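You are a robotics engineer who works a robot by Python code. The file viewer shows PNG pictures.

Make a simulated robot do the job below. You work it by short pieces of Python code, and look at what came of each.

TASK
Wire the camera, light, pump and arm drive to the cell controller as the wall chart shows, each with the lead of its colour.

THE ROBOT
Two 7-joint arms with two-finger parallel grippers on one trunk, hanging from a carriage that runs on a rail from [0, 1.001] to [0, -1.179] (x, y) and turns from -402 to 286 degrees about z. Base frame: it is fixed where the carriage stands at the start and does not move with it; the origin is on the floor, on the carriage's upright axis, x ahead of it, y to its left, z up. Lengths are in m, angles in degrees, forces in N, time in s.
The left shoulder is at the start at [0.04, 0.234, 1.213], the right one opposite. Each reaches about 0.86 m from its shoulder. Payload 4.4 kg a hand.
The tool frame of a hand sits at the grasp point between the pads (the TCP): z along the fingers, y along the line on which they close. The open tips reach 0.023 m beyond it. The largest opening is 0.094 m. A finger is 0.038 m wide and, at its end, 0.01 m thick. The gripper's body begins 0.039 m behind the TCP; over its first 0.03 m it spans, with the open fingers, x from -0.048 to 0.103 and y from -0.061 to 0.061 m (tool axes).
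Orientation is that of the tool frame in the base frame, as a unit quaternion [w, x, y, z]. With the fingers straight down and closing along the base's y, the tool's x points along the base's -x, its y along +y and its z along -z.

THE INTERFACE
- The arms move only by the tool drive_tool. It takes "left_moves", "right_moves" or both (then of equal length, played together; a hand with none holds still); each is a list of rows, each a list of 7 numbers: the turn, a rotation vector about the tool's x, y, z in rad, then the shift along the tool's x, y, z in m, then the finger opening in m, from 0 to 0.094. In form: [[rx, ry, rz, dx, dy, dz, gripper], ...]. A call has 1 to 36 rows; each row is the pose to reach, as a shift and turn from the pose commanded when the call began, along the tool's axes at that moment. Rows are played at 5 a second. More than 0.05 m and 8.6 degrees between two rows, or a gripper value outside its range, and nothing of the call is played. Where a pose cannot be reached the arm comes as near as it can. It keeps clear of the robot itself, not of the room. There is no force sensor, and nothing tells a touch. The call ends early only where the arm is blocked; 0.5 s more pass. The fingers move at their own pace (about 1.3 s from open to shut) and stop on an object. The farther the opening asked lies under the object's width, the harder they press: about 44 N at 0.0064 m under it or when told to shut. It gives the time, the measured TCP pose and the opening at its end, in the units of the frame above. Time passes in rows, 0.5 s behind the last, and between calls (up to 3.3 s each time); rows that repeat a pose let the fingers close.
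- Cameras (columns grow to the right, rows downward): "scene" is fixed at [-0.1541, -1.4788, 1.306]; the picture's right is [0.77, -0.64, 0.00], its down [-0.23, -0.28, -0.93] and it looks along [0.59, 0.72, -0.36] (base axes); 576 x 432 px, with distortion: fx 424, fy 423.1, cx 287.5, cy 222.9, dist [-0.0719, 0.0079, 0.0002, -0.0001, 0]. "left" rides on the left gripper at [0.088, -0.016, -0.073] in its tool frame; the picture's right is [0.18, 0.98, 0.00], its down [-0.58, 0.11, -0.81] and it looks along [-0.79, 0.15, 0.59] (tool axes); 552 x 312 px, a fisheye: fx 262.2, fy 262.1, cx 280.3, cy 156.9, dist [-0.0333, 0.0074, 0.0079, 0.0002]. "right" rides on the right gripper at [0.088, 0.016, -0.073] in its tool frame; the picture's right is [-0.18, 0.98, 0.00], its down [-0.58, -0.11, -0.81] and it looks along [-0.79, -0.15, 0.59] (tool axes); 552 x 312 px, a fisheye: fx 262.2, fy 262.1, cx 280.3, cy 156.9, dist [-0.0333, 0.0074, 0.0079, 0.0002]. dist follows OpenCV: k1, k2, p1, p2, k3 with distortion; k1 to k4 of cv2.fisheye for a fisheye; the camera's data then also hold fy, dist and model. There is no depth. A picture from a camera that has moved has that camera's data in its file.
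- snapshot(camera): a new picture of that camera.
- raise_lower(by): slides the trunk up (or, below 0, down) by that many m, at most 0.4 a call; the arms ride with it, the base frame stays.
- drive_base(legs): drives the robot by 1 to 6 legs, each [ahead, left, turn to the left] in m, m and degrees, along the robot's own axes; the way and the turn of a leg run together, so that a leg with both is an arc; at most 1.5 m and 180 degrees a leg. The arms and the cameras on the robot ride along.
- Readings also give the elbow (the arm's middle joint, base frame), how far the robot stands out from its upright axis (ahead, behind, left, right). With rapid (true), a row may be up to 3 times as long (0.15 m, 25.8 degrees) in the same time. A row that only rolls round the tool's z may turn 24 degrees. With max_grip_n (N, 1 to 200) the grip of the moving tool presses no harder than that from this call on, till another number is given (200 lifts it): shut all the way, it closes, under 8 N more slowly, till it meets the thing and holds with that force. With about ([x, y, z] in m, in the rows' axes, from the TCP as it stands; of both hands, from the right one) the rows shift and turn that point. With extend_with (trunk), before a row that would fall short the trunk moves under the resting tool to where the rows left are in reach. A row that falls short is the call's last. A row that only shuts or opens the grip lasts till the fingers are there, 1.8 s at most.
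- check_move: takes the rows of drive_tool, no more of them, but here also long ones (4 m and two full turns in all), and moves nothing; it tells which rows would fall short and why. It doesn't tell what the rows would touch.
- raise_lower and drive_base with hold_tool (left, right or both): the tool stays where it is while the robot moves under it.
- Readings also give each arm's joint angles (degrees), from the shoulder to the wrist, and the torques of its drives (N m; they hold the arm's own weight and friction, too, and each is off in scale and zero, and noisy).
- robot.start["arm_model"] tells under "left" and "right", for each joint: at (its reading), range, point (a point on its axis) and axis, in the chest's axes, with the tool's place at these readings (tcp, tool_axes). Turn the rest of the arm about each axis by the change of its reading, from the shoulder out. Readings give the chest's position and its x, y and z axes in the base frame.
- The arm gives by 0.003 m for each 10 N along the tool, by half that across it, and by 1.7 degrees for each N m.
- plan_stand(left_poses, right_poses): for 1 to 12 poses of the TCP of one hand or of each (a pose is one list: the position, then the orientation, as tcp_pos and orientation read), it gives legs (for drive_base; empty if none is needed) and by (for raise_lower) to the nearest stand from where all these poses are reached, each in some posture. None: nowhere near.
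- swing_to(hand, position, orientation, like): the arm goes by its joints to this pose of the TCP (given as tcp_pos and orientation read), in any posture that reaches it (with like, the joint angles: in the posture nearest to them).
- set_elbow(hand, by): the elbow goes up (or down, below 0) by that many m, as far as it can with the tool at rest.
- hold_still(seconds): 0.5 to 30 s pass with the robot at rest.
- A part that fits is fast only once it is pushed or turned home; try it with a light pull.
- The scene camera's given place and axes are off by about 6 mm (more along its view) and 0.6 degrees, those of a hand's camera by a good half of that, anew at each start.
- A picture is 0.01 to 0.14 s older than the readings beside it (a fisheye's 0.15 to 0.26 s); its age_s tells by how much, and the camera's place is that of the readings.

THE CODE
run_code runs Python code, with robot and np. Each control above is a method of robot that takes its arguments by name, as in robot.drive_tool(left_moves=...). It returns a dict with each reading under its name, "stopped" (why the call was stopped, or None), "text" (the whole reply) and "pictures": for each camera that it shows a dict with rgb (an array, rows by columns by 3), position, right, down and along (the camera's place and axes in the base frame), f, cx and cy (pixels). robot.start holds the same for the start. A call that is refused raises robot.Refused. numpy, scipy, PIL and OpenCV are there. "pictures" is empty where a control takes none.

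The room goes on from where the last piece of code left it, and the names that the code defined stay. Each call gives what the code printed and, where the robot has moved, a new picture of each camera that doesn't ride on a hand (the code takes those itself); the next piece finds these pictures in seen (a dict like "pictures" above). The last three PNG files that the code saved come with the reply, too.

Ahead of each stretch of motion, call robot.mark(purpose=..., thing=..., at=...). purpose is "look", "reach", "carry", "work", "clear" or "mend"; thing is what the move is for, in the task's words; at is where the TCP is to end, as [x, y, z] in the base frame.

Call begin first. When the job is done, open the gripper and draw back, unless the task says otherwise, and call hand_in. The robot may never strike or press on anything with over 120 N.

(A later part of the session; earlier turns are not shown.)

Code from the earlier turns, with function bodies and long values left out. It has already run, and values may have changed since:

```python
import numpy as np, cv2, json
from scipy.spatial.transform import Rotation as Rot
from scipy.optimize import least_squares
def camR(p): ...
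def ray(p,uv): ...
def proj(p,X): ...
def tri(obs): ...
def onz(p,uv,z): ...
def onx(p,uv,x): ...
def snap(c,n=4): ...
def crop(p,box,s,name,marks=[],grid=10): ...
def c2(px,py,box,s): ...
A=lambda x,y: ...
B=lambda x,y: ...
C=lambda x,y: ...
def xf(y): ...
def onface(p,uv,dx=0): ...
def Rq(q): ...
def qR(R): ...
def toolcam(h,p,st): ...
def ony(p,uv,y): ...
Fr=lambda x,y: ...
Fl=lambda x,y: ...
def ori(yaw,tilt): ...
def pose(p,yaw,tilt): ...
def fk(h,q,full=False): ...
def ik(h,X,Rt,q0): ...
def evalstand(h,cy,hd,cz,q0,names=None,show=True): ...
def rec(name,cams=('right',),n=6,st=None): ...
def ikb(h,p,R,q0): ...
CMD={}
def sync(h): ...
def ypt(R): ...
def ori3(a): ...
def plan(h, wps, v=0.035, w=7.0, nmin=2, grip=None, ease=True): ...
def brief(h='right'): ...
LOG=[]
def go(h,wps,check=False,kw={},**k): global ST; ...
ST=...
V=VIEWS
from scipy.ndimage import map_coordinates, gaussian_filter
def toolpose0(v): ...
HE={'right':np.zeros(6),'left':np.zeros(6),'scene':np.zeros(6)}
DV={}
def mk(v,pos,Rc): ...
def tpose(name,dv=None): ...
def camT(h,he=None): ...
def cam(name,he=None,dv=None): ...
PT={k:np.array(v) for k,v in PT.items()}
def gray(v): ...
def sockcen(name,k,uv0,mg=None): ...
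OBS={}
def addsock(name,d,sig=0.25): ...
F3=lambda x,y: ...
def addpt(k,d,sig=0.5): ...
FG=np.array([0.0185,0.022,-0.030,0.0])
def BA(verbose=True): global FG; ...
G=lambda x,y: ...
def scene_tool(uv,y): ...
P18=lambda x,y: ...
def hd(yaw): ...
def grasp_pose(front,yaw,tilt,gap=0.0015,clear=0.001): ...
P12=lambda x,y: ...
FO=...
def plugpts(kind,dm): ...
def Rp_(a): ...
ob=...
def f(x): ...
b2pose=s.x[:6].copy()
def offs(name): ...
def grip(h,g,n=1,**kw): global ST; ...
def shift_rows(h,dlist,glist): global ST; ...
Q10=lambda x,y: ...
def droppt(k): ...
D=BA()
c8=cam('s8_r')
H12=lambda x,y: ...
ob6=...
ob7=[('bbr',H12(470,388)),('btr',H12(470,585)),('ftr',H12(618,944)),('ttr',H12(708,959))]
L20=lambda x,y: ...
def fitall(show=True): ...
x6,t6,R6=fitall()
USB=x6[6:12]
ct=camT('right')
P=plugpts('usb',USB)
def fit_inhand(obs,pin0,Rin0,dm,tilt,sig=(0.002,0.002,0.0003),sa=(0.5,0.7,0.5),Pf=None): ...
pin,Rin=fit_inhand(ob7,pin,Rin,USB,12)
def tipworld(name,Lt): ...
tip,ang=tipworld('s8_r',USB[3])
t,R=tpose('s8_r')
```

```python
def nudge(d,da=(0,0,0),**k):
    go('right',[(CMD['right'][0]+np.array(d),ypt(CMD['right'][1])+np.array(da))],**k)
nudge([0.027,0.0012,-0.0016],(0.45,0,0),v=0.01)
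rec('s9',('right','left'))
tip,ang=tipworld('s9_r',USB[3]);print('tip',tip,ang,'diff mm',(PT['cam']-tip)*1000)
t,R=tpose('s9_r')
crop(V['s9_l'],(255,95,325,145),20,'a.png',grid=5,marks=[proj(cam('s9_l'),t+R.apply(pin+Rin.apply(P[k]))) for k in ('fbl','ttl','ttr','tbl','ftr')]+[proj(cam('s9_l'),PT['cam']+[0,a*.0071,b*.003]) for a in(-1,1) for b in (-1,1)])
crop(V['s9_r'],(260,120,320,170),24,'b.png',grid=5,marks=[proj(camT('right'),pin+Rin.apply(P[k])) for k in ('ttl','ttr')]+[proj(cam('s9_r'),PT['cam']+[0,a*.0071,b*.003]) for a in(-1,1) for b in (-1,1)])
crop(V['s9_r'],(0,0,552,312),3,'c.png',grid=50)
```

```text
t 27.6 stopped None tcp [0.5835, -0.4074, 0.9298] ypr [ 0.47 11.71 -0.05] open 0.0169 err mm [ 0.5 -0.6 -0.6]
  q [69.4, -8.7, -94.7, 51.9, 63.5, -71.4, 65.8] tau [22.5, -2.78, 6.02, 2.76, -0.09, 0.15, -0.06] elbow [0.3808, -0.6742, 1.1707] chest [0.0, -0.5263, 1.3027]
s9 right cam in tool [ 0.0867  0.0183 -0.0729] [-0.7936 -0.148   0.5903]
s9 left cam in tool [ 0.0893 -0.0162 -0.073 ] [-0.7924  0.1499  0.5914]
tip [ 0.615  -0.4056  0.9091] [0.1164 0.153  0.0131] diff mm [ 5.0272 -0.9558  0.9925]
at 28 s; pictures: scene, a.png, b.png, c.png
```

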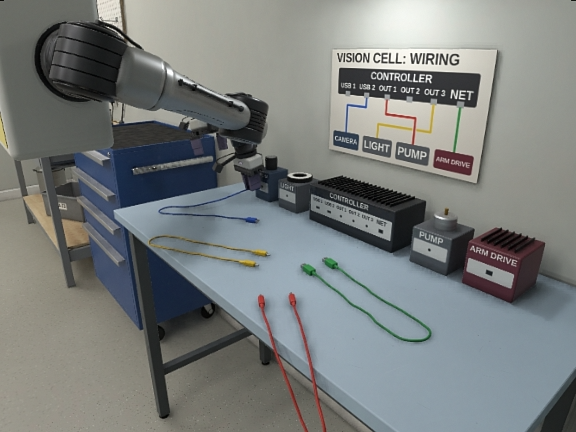

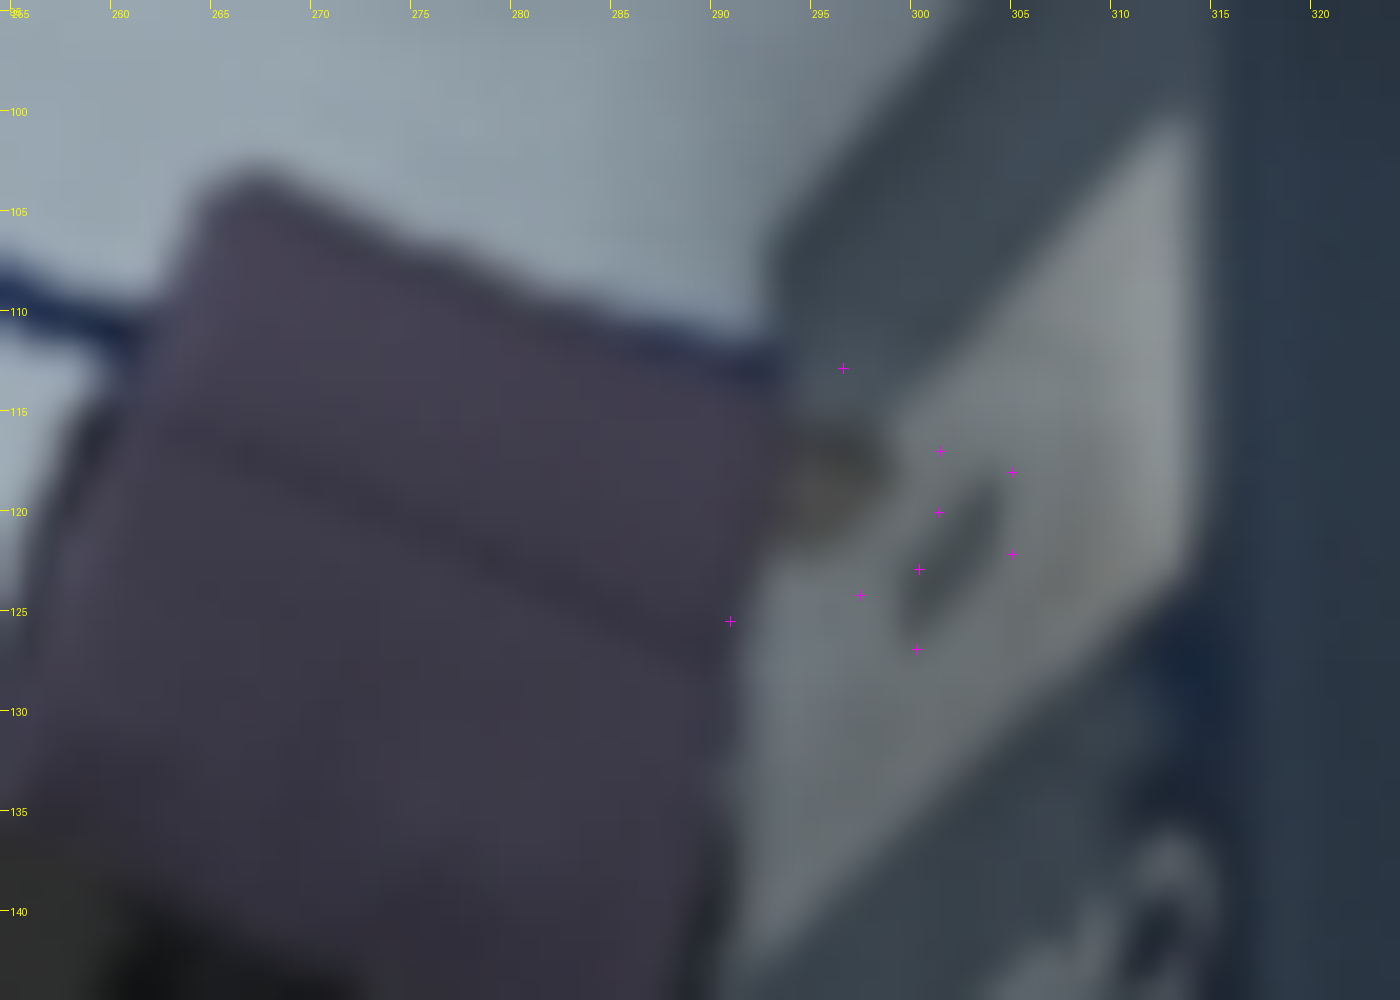

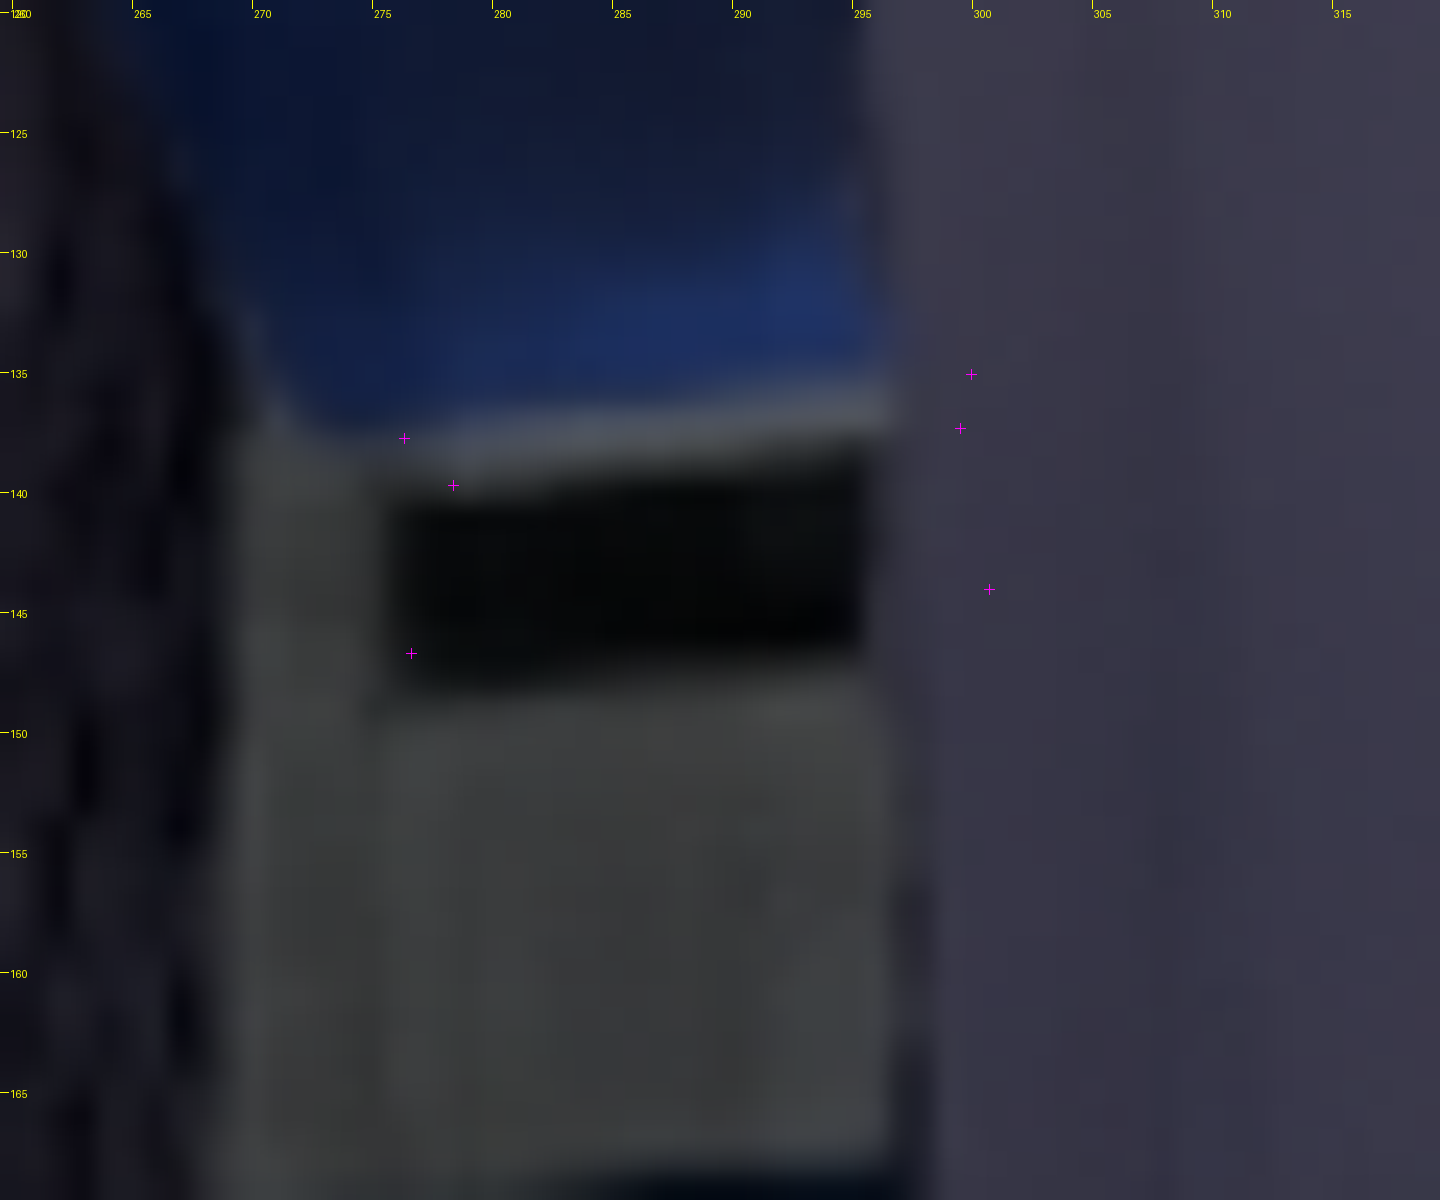

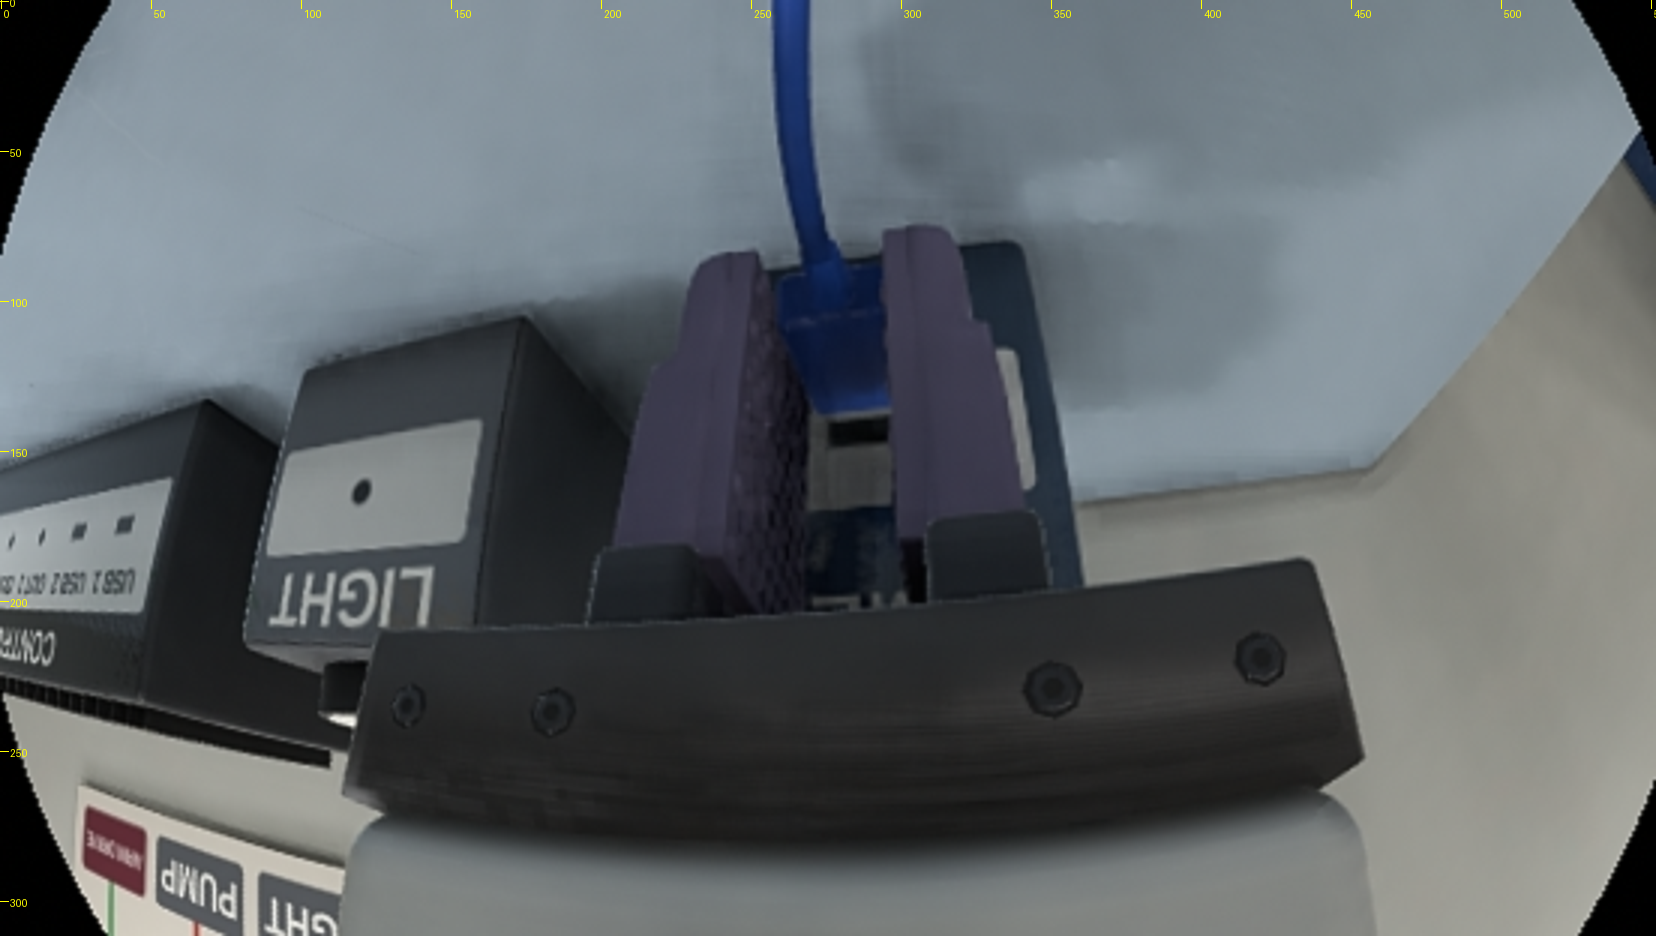

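```python
TIES=[]   # (a,b,vec,sig): PT[a]-PT[b]=vec
XOBS=[]   # tool-fixed points of the right hand seen by another camera: (view,rightview,ptool,uv,sig)
SIGP=[0.0007,0.0012]
def BA(verbose=True,only=None):
    global FG
    names=sorted({n for n,k in OBS if V[n]['cam']!='scene'});keys=sorted({k for n,k in OBS});ki={k:i for i,k in enumerate(keys)}
    hs=['right','left','scene']
    x0=np.r_[np.concatenate([HE[h] for h in hs]),FG,np.concatenate([DV.get(n,np.zeros(6)) for n in names]),np.concatenate([PT[k] for k in keys])]
    byv={}
    for (n,k),(uv,s) in OBS.items(): byv.setdefault(n,[]).append((ki[k],uv,s))
    byv={n:([a[0] for a in l],np.array([a[1] for a in l]),np.array([a[2] for a in l])) for n,l in byv.items()}
    def un(x):
        return {h:x[6*i:6*i+6] for i,h in enumerate(hs)},x[18:22],{n:x[22+6*i:28+6*i] for i,n in enumerate(names)},x[22+6*len(names):].reshape(-1,3)
    cache={}
    def camc(n,he,dv):
        key=(n,he.tobytes(),None if dv is None else dv.tobytes())
        if key not in cache:
            if len(cache)>20000: cache.clear()
            cache[key]=cam(n,he,dv)
        return cache[key]
    def f(x,det=False):
        he,fg,dv,P=un(x);r=[];D={}
        for n,(ix,uv,sg) in byv.items():
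            e=np.atleast_2d(proj(camc(n,he[V[n]['cam']],dv.get(n)),P[ix]))-uv
            if det: D[n]={keys[a]:np.round(ee,1).tolist() for a,ee in zip(ix,e)}
            e=(e/sg[:,None]).ravel()
            r.append(np.sign(e)*np.sqrt(8*(np.sqrt(1+e*e/4)-1)))
        D['f']=[];D['x']=[]
        for h in hs[:2]:
            l=[a for a in FO if a[0]==h]
            e=proj(camT(h,he[h]),[[sx*fg[0],sy*(op/2+fg[3]),fg[1] if kind=='tip' else fg[2]] for _,op,sy,sx,kind,uv in l])-np.array([a[5] for a in l]); r.append(e.ravel()/0.8);D['f'].append(np.round(e,1).tolist())
        r.append((fg-[0.0185,0.0225,-0.03,0.0005])/[0.0007,0.001,0.003,0.0007])
        for h in hs: r.append(he[h]/(np.r_[[.003]*3,[.006]*3] if h!='scene' else np.r_[[.006]*3,[.01]*3]))
        for n in names: r.append(dv[n]/(np.r_[[SIGP[0]]*3,[SIGP[1]]*3]*(2 if n[:3] in('s0_','s1_') else 1)))
        for a,b,vec,sg in TIES: r.append((P[ki[a]]-P[ki[b]]-vec)/sg)
        for n,nr,pc,uv,sg in XOBS:
            c=camc(nr,he['right'],dv[nr]); e=proj(camc(n,he[V[n]['cam']],dv.get(n)),c['position']+pc@camR(c))-uv; r.append(e/sg);D['x'].append(np.round(e,1).tolist())
        return D if det else np.concatenate(r)
    s=least_squares(f,x0,x_scale=1e-3,method='lm',xtol=1e-6,ftol=1e-6)
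    he,FG,dv,P=un(s.x);HE.update(he);DV.update(dv)
    C_=np.sqrt(np.diag(np.linalg.inv(s.jac.T@s.jac)));she,sfg,sdv,sP=un(C_)
    for k,p in zip(keys,P): PT[k]=p
    if verbose:
        print('cost',round(2*s.cost,1),'dof',len(s.fun)-len(s.x))
        for h in hs: print(h,np.round(he[h][:3]*1000,1),np.round(np.degrees(he[h][3:]),2),'+-',np.round(she[h][:3]*1000,1),np.round(np.degrees(she[h][3:]),2))
        print('FG',FG)
        for k,p,sp in zip(keys,P,sP):
            if only is None or k in only: print(k,p,np.round(sp*1000,1))
    return f(s.x,True)
addsock('s9_r',{'light':F3(362,491),'usb1':F3(124,525),'usb2':F3(79,531),'out1':F3(42,537)})
addpt('lightBL',{'s9_r':F3(526,315)},0.8);addpt('lightBR',{'s9_r':F3(304,371)},0.8);addpt('ctrlBL',{'s9_r':F3(208,398)},0.8)
U24=lambda x,y:c2(x,y,(260,120),24)
PT['camC1']=PT['cam']+[0,-.007,-.003];PT['camC2']=PT['cam']+[0,-.007,.003]
addpt('camC1',{'s8_r':U24(672,783),'s4_r':c2(786,143,(340,0),8)},0.3);addpt('camC2',{'s8_r':U24(680,990),'s9_r':U24(388,712),'s4_r':c2(806,162,(340,0),8)},0.3)
TIES+=[('camC1','cam',np.array([0,-.007,-.0031]),0.0002),('camC2','cam',np.array([0,-.007,.0031]),0.0002)]
# plug on the table, seen in s4, s5, s6
for k,uv in ob6:
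    d={'s6_r':uv};d.update({n:u for n,kk,u in ob if kk==k});addpt('P_'+k,d,0.5)
droppt('b2fl');droppt('b2fr')
addsock('s9_l',{'cam':L20(952,565)},0.3)
addpt('camBL',{'s9_l':c2(1104,132,(160,60),7)},0.8);addpt('T_s5',{'s9_l':F3(775,161)},0.5)
# shift of the finger between the two left pictures
def track(a,b,box,guess):
    x0,y0,x1,y1=box;ga=V[a]['rgb'].astype(float);gb=V[b]['rgb'].astype(float)
    xx,yy=np.meshgrid(np.arange(x0,x1),np.arange(y0,y1));T=ga[y0:y1,x0:x1].reshape(-1,3)
    def f(d):
        I=np.stack([map_coordinates(gb[...,c],[yy.ravel()+d[1],xx.ravel()+d[0]],order=1) for c in range(3)],1)
        return (I*d[2]+d[3]-T).ravel()
    s=least_squares(f,[guess[0],guess[1],1,0],diff_step=None,x_scale=[1,1,.1,10]);return s.x[:2],np.sqrt(np.mean(s.fun**2))
print(track('s8_l','s9_l',(242,98,268,112),(19,1)))
import time;t0=time.time()
D=BA(only=['cam','light','usb2','T_s1','T_s3','T_s5']);print(time.time()-t0)
for n in ('s4_r','s5_r','s6_r','s8_r','s9_r'): print(n,np.round(DV[n][:3]*1000,1),np.round(np.degrees(DV[n][3:]),2),tpose(n)[0],ypt(tpose(n)[1]),V[n]['tcp']);print('   ',D[n])
```

```text
(array([19.6387,  1.5025]), np.float64(7.297164413255698))
cost 129.8 dof 215
right [-1.4 -0.2  1.3] [ 0.01 -0.12 -0.32] +- [0.4 0.2 0.9] [0.08 0.09 0.07]
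left [ 4.3 -0.8 -0.1] [ 0.19 -0.14 -0.49] +- [0.5 0.3 0.9] [0.08 0.1  0.09]
scene [ -6.8 -15.6   0.9] [-0.28  0.07  0.31] +- [4.4 2.4 3.9] [0.12 0.24 0.17]
FG [ 0.0184  0.0219 -0.0305  0.0015]
T_s1 [ 0.3497 -0.4972  0.8622] [0.9 1.  1.1]
T_s3 [ 0.4292 -0.5663  0.8626] [0.7 0.9 1.3]
T_s5 [ 0.5399 -0.3566  0.8618] [0.5 0.5 0.9]
cam [ 0.6201 -0.4068  0.9103] [0.5 0.4 0.9]
light [ 0.6203 -0.5365  0.9102] [0.5 0.5 0.9]
usb2 [ 0.621  -0.7191  0.9096] [0.6 0.7 0.9]
3.237957000732422
s4_r [ 0.8  1.  -0.9] [-0.01  0.    0.16] [ 0.4713 -0.4899  1.0788] [-55.0294  -0.2211  -0.0013] [ 0.4698 -0.4911  1.0802]
    {'cam': [-0.1, -0.1], 'usb1': [0.1, -0.0], 'usb2': [0.2, -0.0], 'out1': [0.2, -0.1], 'out2': [0.2, 0.1], 'light': [-0.1, 0.1], 'ctrlBL': [-0.3, -0.1], 'lightBL': [-0.5, -0.5], 'lightBR': [-0.6, 0.3], 'camBR': [0.0, -0.3], 'b2top': [0.1, -0.0], 'b1top': [0.2, -0.3], 'T_s2': [-0.0, -0.1], 'T_s3': [-0.0, -0.0], 'T_s4': [0.1, 0.0], 'camC1': [-0.1, -0.2], 'camC2': [0.0, 0.0], 'P_bbr': [-0.0, 0.1], 'P_bbl': [-0.1, -0.1], 'P_btr': [0.6, 0.6], 'P_btl': [0.3, 0.5], 'P_ftr': [0.2, 0.1], 'P_ftl': [-0.1, -0.0], 'P_ttr': [-0.3, -0.3], 'P_ttl': [-0.5, -0.3]}
s5_r [ 0.2 -0.1 -0.1] [-0.    0.    0.01] [ 0.5364 -0.5341  0.9219] [-67.6979  12.0287   0.0827] [ 0.5357 -0.5346  0.9218]
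    {'light': [-0.0, 0.0], 'lightBL': [-0.2, 0.1], 'lightBR': [0.2, -0.1], 'T_s2': [0.1, 0.1], 'T_s3': [0.0, 0.0], 'T_s4': [-0.1, -0.0], 'P_bbr': [0.2, 0.0], 'P_bbl': [-0.1, 0.0], 'P_btr': [0.1, 0.1], 'P_btl': [-0.1, -0.5], 'P_ftr': [-0.1, 0.1], 'P_ftl': [0.3, -0.1], 'P_ttr': [-0.0, 0.1], 'P_ttl': [-0.1, 0.0]}
s6_r [-0.6  0.   0. ] [ 0. -0.  0.] [ 0.5457 -0.5541  0.888 ] [-68.9433  12.0079   0.0741] [ 0.5459 -0.5545  0.8878]
    {'P_bbr': [-0.1, -0.0], 'P_bbl': [0.1, 0.0], 'P_btr': [-0.3, -0.2], 'P_btl': [-0.0, 0.2], 'P_ftr': [0.0, -0.1], 'P_ftl': [-0.1, 0.1], 'P_ttr': [0.2, -0.0], 'P_ttl': [0.3, 0.1]}
s8_r [-0.  -1.3  0.4] [ 0.04 -0.01 -0.17] [ 0.5567 -0.4085  0.9328] [-0.292  11.9579  0.0794] [ 0.5552 -0.407   0.9334]
    {'light': [0.3, 0.0], 'usb1': [0.0, -0.0], 'usb2': [-0.2, -0.1], 'out1': [-0.3, -0.1], 'out2': [-0.2, -0.1], 'lightBL': [0.2, 0.1], 'lightBR': [0.6, 0.2], 'ctrlBL': [-0.0, 0.4], 'camBL': [-0.8, 0.2], 'T_s5': [-0.1, 0.3], 'camC1': [-0.0, 0.2], 'camC2': [-0.1, -0.1]}
s9_r [-1.4  0.5 -0.3] [-0.02  0.   -0.03] [ 0.5828 -0.4057  0.9297] [ 0.4015 11.7881 -0.0133] [ 0.5835 -0.4074  0.9298]
    {'light': [-0.2, -0.0], 'usb1': [-0.1, 0.0], 'usb2': [-0.0, -0.0], 'out1': [0.0, -0.0], 'lightBL': [0.1, 0.0], 'lightBR': [-0.1, 0.1], 'ctrlBL': [0.3, 0.4], 'camC2': [0.2, -0.1]}
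at 28 s; pictures: none, as the robot has not moved
```

```python
x6,t6,R6=fitall();USB=x6[6:12];P=plugpts('usb',USB)
pin=R6.inv().apply(x6[:3]-t6);Rin=R6.inv()*Rp_(x6[3:6])
pin,Rin=fit_inhand(ob7,pin,Rin,USB,12)
uvs=[]
for n in ('s8','s9'):
    tip,ang=tipworld(n+'_r',USB[3]);print('tip',tip,ang,'diff mm',(PT['cam']-tip)*1000)
    t,R=tpose(n+'_r');uvs.append(proj(cam(n+'_l'),t+R.apply([0,.018,.022])))
print(uvs[1]-uvs[0])
crop(V['s9_l'],(255,95,325,145),20,'a.png',grid=5,marks=[proj(cam('s9_l'),t+R.apply(pin+Rin.apply(P[k]))) for k in ('fbl','ttl','ttr','tbl','ftr')]+[proj(cam('s9_l'),PT['cam']+[0,a*.0071,b*.003]) for a in(-1,1) for b in (-1,1)])
```

```text
[  0.5535  -0.5745   0.8673 -69.294   -0.1214   0.1512   0.0284   0.0175   0.0096   0.008    0.0121   0.0045  -0.0006   0.0001   0.0001   0.
   0.       0.0001] 26.210680339757744
plug in tool (s6), level frame [ 0.0078 -0.0204 -0.0207] [ 0.0218 -0.     -0.0207] [-68.9418  12.0069   0.072 ]
in hand (level frame) [ 0.0226  0.0005 -0.0207] [-0.34 -0.1  -0.01] res [ 0.1  0.  -0.1  0.1  0.1 -0.5 -0.1  0.3]
tip [ 0.5873 -0.4082  0.9121] [-0.6153 -0.0563  0.0722] diff mm [32.8038  1.3492 -1.8028]
tip [ 0.6133 -0.4051  0.9089] [ 0.0591  0.113  -0.0196] diff mm [ 6.8273 -1.7653  1.3599]
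[21.5084  1.756 ]
at 28 s; pictures: a.png
```

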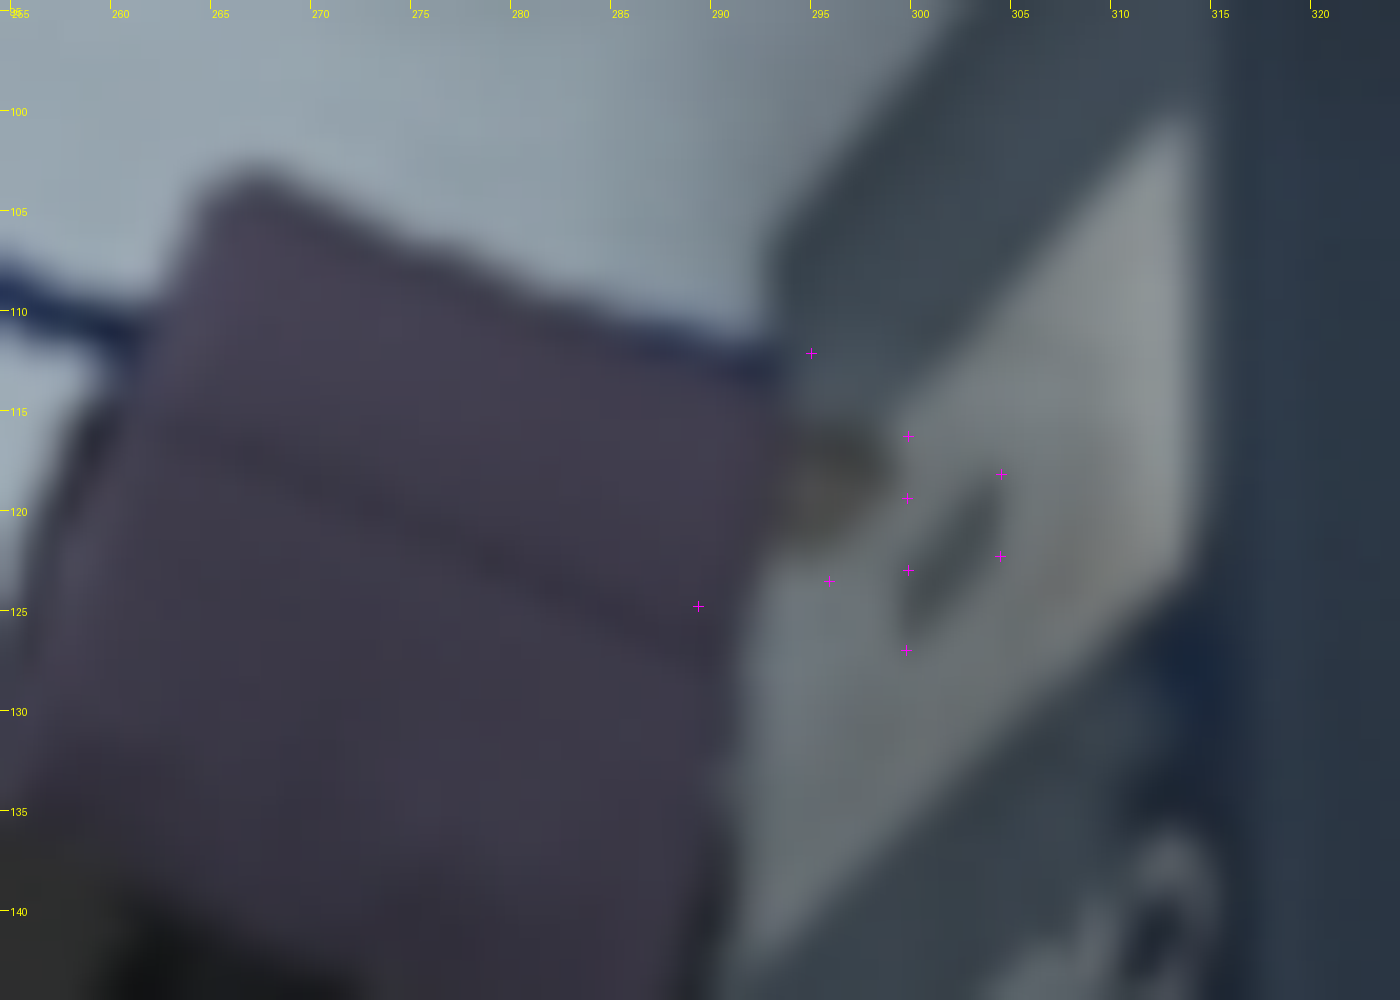

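```python
ct=camT('right')
def tocam(p): return (np.array(p)-camT('right')['position'])@camR(camT('right')).T
pc=tocam(pin+Rin.apply(P['fbl']))
print(track('s8_l','s9_l',(256,104,272,114),(19,1)),track('s8_l','s9_l',(240,98,256,110),(19,1)),track('s8_l','s9_l',(225,135,265,160),(19,1)))
crop(V['s8_l'],(235,95,305,145),20,'a.png',grid=5)
XOBS+=[('s8_l','s8_r',pc,np.array([275.0,110.5]),0.3),('s9_l','s9_r',pc,np.array([294.0,112.0]),0.3)]
D=BA(only=['cam']);print(D['x'],D['s9_r'],D['s8_r'])
x6,t6,R6=fitall();USB=x6[6:12];P=plugpts('usb',USB)
pin=R6.inv().apply(x6[:3]-t6);Rin=R6.inv()*Rp_(x6[3:6])
pin,Rin=fit_inhand(ob7,pin,Rin,USB,12)
for n in ('s8','s9'):
    tip,ang=tipworld(n+'_r',USB[3]);print('tip',tip,ang,'diff mm',(PT['cam']-tip)*1000)
```

```text
(array([19.1753,  1.2533]), np.float64(5.112500933926903)) (array([19.3153,  1.7608]), np.float64(7.194193375916835)) (array([23.0536,  0.7526]), np.float64(3.4401079498290295))
cost 136.2 dof 219
right [-1.3 -0.2  1.2] [ 0.02 -0.12 -0.32] +- [0.4 0.2 0.8] [0.08 0.09 0.07]
left [ 4.4 -0.8 -0.2] [ 0.19 -0.14 -0.49] +- [0.5 0.3 0.9] [0.08 0.1  0.09]
scene [ -7.  -15.4   1. ] [-0.29  0.07  0.3 ] +- [4.4 2.4 3.9] [0.12 0.24 0.17]
FG [ 0.0184  0.0219 -0.0306  0.0015]
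cam [ 0.6202 -0.4068  0.9102] [0.4 0.4 0.9]
[[-0.2, 0.0], [0.4, 0.1]] {'light': [-0.1, -0.0], 'usb1': [-0.0, 0.0], 'usb2': [0.0, -0.0], 'out1': [0.1, -0.0], 'lightBL': [0.1, 0.1], 'lightBR': [-0.0, 0.1], 'ctrlBL': [0.4, 0.4], 'camC2': [0.2, -0.0]} {'light': [0.2, 0.0], 'usb1': [-0.0, -0.0], 'usb2': [-0.2, -0.1], 'out1': [-0.3, -0.0], 'out2': [-0.2, -0.1], 'lightBL': [0.2, 0.1], 'lightBR': [0.5, 0.2], 'ctrlBL': [-0.1, 0.4], 'camBL': [-0.8, 0.2], 'T_s5': [-0.1, 0.3], 'camC1': [-0.0, 0.2], 'camC2': [-0.1, -0.1]}
[  0.5534  -0.5745   0.8673 -69.2905  -0.1249   0.1477   0.0284   0.0175   0.0096   0.008    0.0121   0.0045  -0.0007   0.       0.0001   0.
   0.       0.0001] 26.24159771907248
plug in tool (s6), level frame [ 0.0078 -0.0204 -0.0207] [ 0.0218 -0.0001 -0.0207] [-68.942   12.0067   0.0718]
in hand (level frame) [ 0.0226  0.0005 -0.0206] [-0.33 -0.11 -0.01] res [ 0.1  0.  -0.1  0.1  0.1 -0.5 -0.1  0.3]
tip [ 0.5875 -0.4082  0.912 ] [-0.6356 -0.068   0.0548] diff mm [32.7254  1.3609 -1.7536]
tip [ 0.6129 -0.405   0.909 ] [ 0.1111  0.1021 -0.0146] diff mm [ 7.2748 -1.865   1.2141]
at 28 s; pictures: a.png
```

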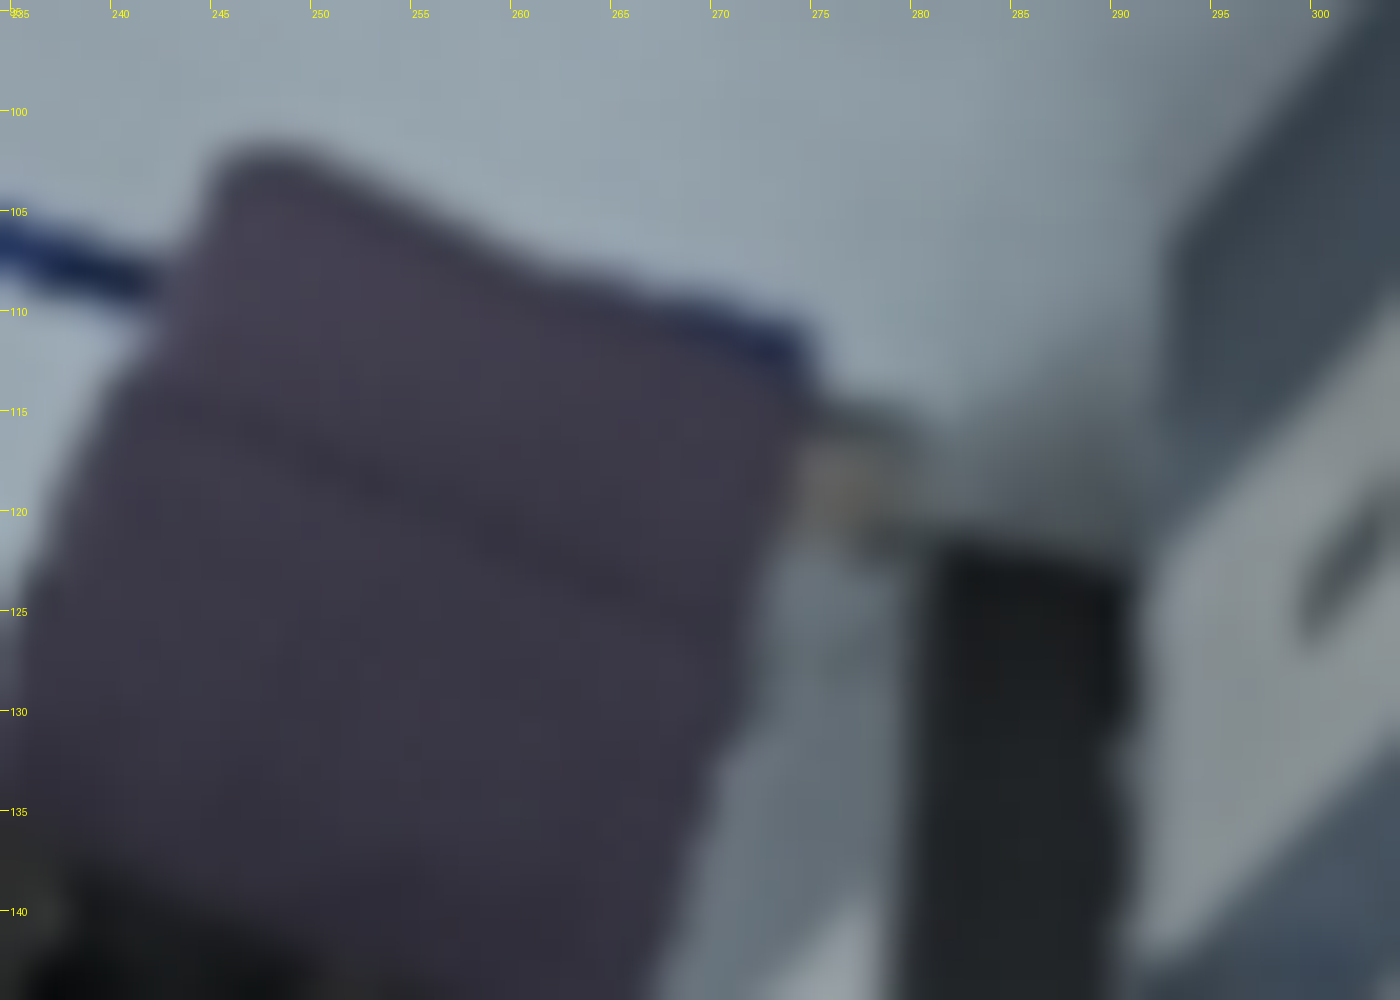

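```python
robot.mark(purpose='work',thing='blue lead, plug into the camera',at=[0.598,-0.408,0.931])
shift_rows('right',[[0.002,-0.0014,0.0009],[0.004,-0.0019,0.0012],[0.006,-0.0019,0.0012],[0.008,-0.0019,0.0012],[0.0103,-0.0019,0.0012]],[0]*5)
rec('s10',('right','left'))
def autoview(n,keys,guess=None):
    for k in keys:
        uv=proj(cam(n),PT[k]); OBS[(n,k)]=(sockcen(n,k,uv),0.25)
def locate(n,verbose=True):
    l=[(k,o) for (nn,k),o in OBS.items() if nn==n]
    def f(d):
        c=cam(n,dv=d);return np.r_[np.concatenate([(proj(c,PT[k])-o[0])/o[1] for k,o in l]),d[:3]/SIGP[0],d[3:]/SIGP[1]]
    s=least_squares(f,np.zeros(6),x_scale=1e-3);DV[n]=s.x
    if verbose: print(n,'dv',np.round(s.x[:3]*1000,1),np.round(np.degrees(s.x[3:]),2),'res',np.round(s.fun[:-6],1),'+-',np.round(np.sqrt(np.diag(np.linalg.inv(s.jac.T@s.jac)))[:3]*1000,1))
autoview('s10_r',['light','usb1','usb2','out1']);locate('s10_r')
tip,ang=tipworld('s10_r',USB[3]);print('tip',tip,ang,'diff mm',(PT['cam']-tip)*1000)
print(track('s9_l','s10_l',(259,99,275,111),(7,1)))
crop(V['s10_l'],(255,95,325,145),20,'a.png',grid=5)
crop(V['s10_r'],(260,120,320,170),24,'b.png',grid=5,marks=[proj(camT('right'),pin+Rin.apply(P[k])) for k in ('ttl','ttr')]+[proj(cam('s10_r'),PT['cam']+[0,a*.0071,b*.003]) for a in(-1,1) for b in (-1,1)])
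```

```text
t 28.8 stopped None tcp [0.5894, -0.4095, 0.9316] ypr [ 0.35 11.48 -0.04] open 0.0169 err mm [-3.9 -0.8  0. ]
  q [69.6, -9.4, -94.1, 49.4, 64.2, -71.2, 63.8] tau [24.28, -1.17, 5.94, 0.24, -1.05, 0.9, -0.2] elbow [0.3789, -0.6685, 1.1729] chest [-0.0006, -0.5261, 1.3048]
s10 right cam in tool [ 0.0867  0.0181 -0.0722] [-0.7927 -0.1478  0.5914]
s10 left cam in tool [ 0.0892 -0.0163 -0.0737] [-0.7935  0.1477  0.5903]
s10_r dv [ 1.1  0.5 -0.3] [ 0.02 -0.    0.06] res [ 0.   0.1  0.3 -0.3  0.3 -0.1  0.3  0.3] +- [0.4 0.4 0.3]
tip [ 0.6217 -0.4073  0.9102] [ 0.0788  0.3773 -0.0532] diff mm [-1.4833  0.4791  0.027 ]
(array([8.0443, 3.9351]), np.float64(4.319561343035101))
at 29 s; pictures: scene, a.png, b.png
```

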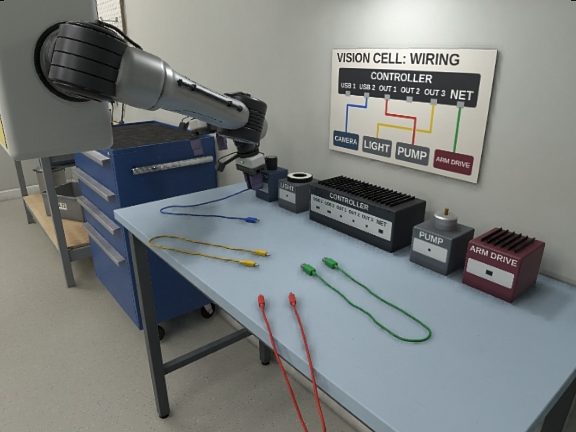

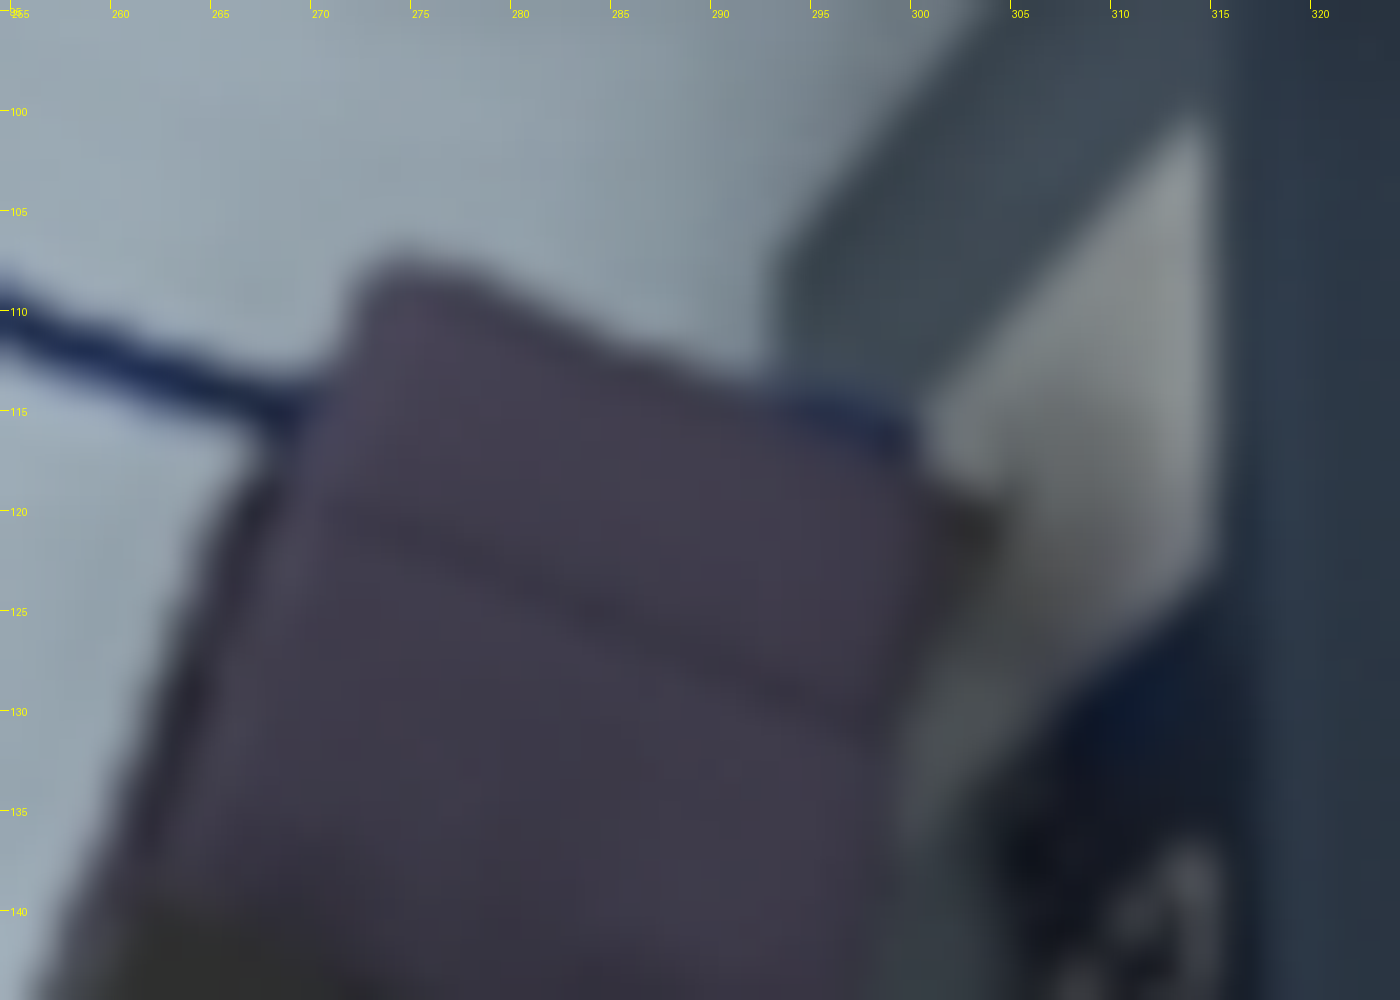

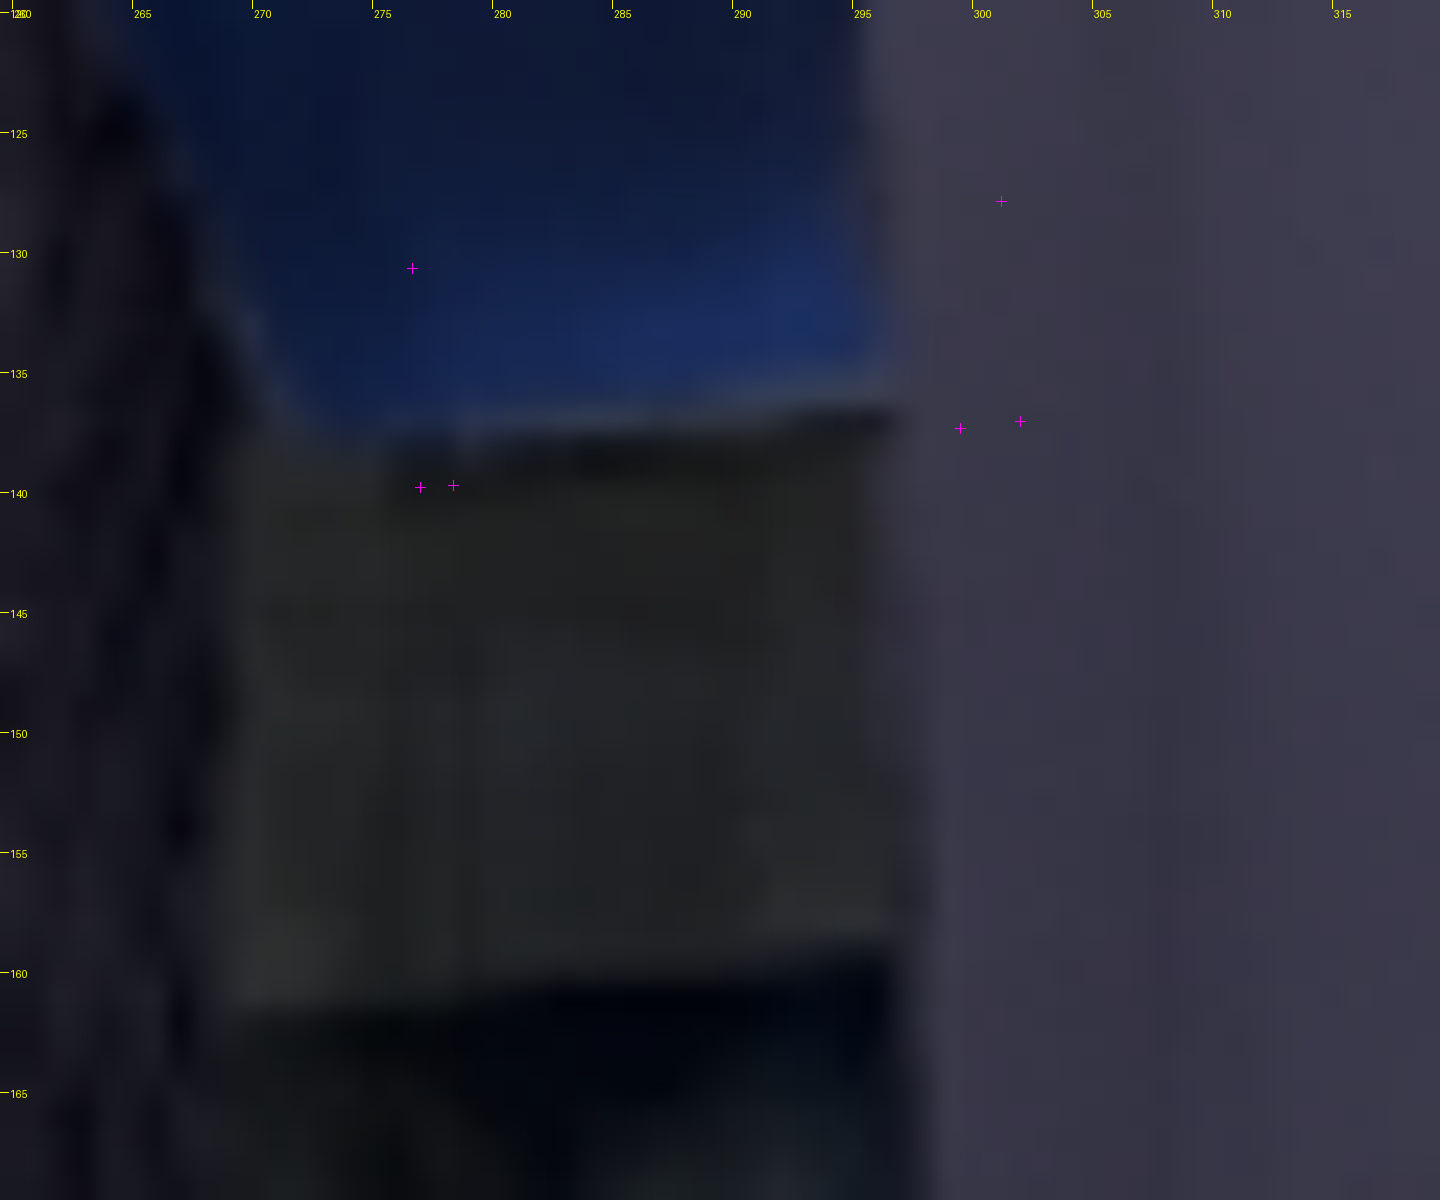

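```python
def jac(q,pt):
    X,Rt,Pp=fk('right',q,True);p=X+Rt@pt;J=np.zeros((6,7))
    for i in range(7):
        qq=np.array(q,float);qq[i]+=0.01;X2,R2=fk('right',qq)
        J[:3,i]=(X2+R2@pt-p)/np.radians(0.01);J[3:,i]=Rot.from_matrix(R2@Rt.T).as_rotvec()/np.radians(0.01)
    return J
def force(st,st0,pt=None):
    pt=pin if pt is None else pt
    J=jac(st['right_joint angles'],pt);dt=np.array(st['right_joint torques'])-np.array(st0['right_joint torques'])
    w=1/np.array([.5,.5,.4,.3,.1,.1,.08])
    F=np.linalg.lstsq(J[:3].T*w[:,None],dt*w,rcond=None)[0]
    print('force on the thing',np.round(F,1),'resid',np.round(dt-J[:3].T@F,2));return F
st9=LOG[-2][0];force(ST,st9)
for nm,box in (('cam body',(305,72,372,100)),('lens',(312,165,350,200)),('table corner',(480,35,515,70)),('yellow loop',(42,70,75,100)),('speck',(252,48,265,60))):
    print(nm,track('s9_l','s10_l',box,(0,0)))
```

```text
force on the thing [ 8.2  1.3 -2.9] resid [ 0.26 -0.6  -0.08 -0.54  0.06 -0.03 -0.12]
cam body (array([0.2439, 0.4203]), np.float64(4.616260573021168))
lens (array([0.6682, 0.3019]), np.float64(3.9074999142800886))
table corner (array([0.5144, 0.6508]), np.float64(1.3225621576679714))
yellow loop (array([ 0.2776, -0.    ]), np.float64(3.0714489417942548))
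speck (array([ 1.9262, -0.2423]), np.float64(1.3438240040304625))
at 29 s; pictures: none, as the robot has not moved
```

```python
shift_rows('right',[[0.002,0.0001,0.0002],[0.004,0.0002,0.0003],[0.006,0.0003,0.0003]],[0]*3)
force(ST,st9)
rec('s11',('right','left'))
autoview('s11_r',['light','usb1','usb2','out1']);locate('s11_r')
tip,ang=tipworld('s11_r',USB[3]);print('tip',tip,ang,'diff mm',(PT['cam']-tip)*1000)
crop(V['s11_l'],(255,95,325,145),20,'a.png',grid=5)
crop(V['s11_r'],(220,60,360,200),10,'b.png',grid=10)
```

```text
t 29.6 stopped None tcp [0.5936, -0.4079, 0.9314] ypr [ 0.36 11.25 -0.15] open 0.0169 err mm [-5.7  0.5 -0.5]
  q [69.5, -10.3, -93.7, 47.1, 64.5, -71.1, 62.2] tau [24.61, -0.82, 5.93, -0.06, -1.42, 1.44, -0.22] elbow [0.3793, -0.6639, 1.1743] chest [-0.0006, -0.5263, 1.3048]
force on the thing [11.7  2.9 -4.6] resid [ 0.16 -0.56 -0.14 -0.36  0.01 -0.03 -0.12]
s11 right cam in tool [ 0.0869  0.0164 -0.0718] [-0.7925 -0.1486  0.5916]
s11 left cam in tool [ 0.0892 -0.0163 -0.0737] [-0.7936  0.1477  0.5902]
s11_r dv [ 0.8 -0.1  0.1] [ 0.01 -0.    0.05] res [-0.3  0.2  0.1 -0.1  0.3 -0.   0.5  0.2] +- [0.4 0.4 0.3]
tip [ 0.6254 -0.4072  0.9101] [ 0.0273  0.6065 -0.1561] diff mm [-5.183   0.3788  0.1666]
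at 30 s; pictures: scene, a.png, b.png
```

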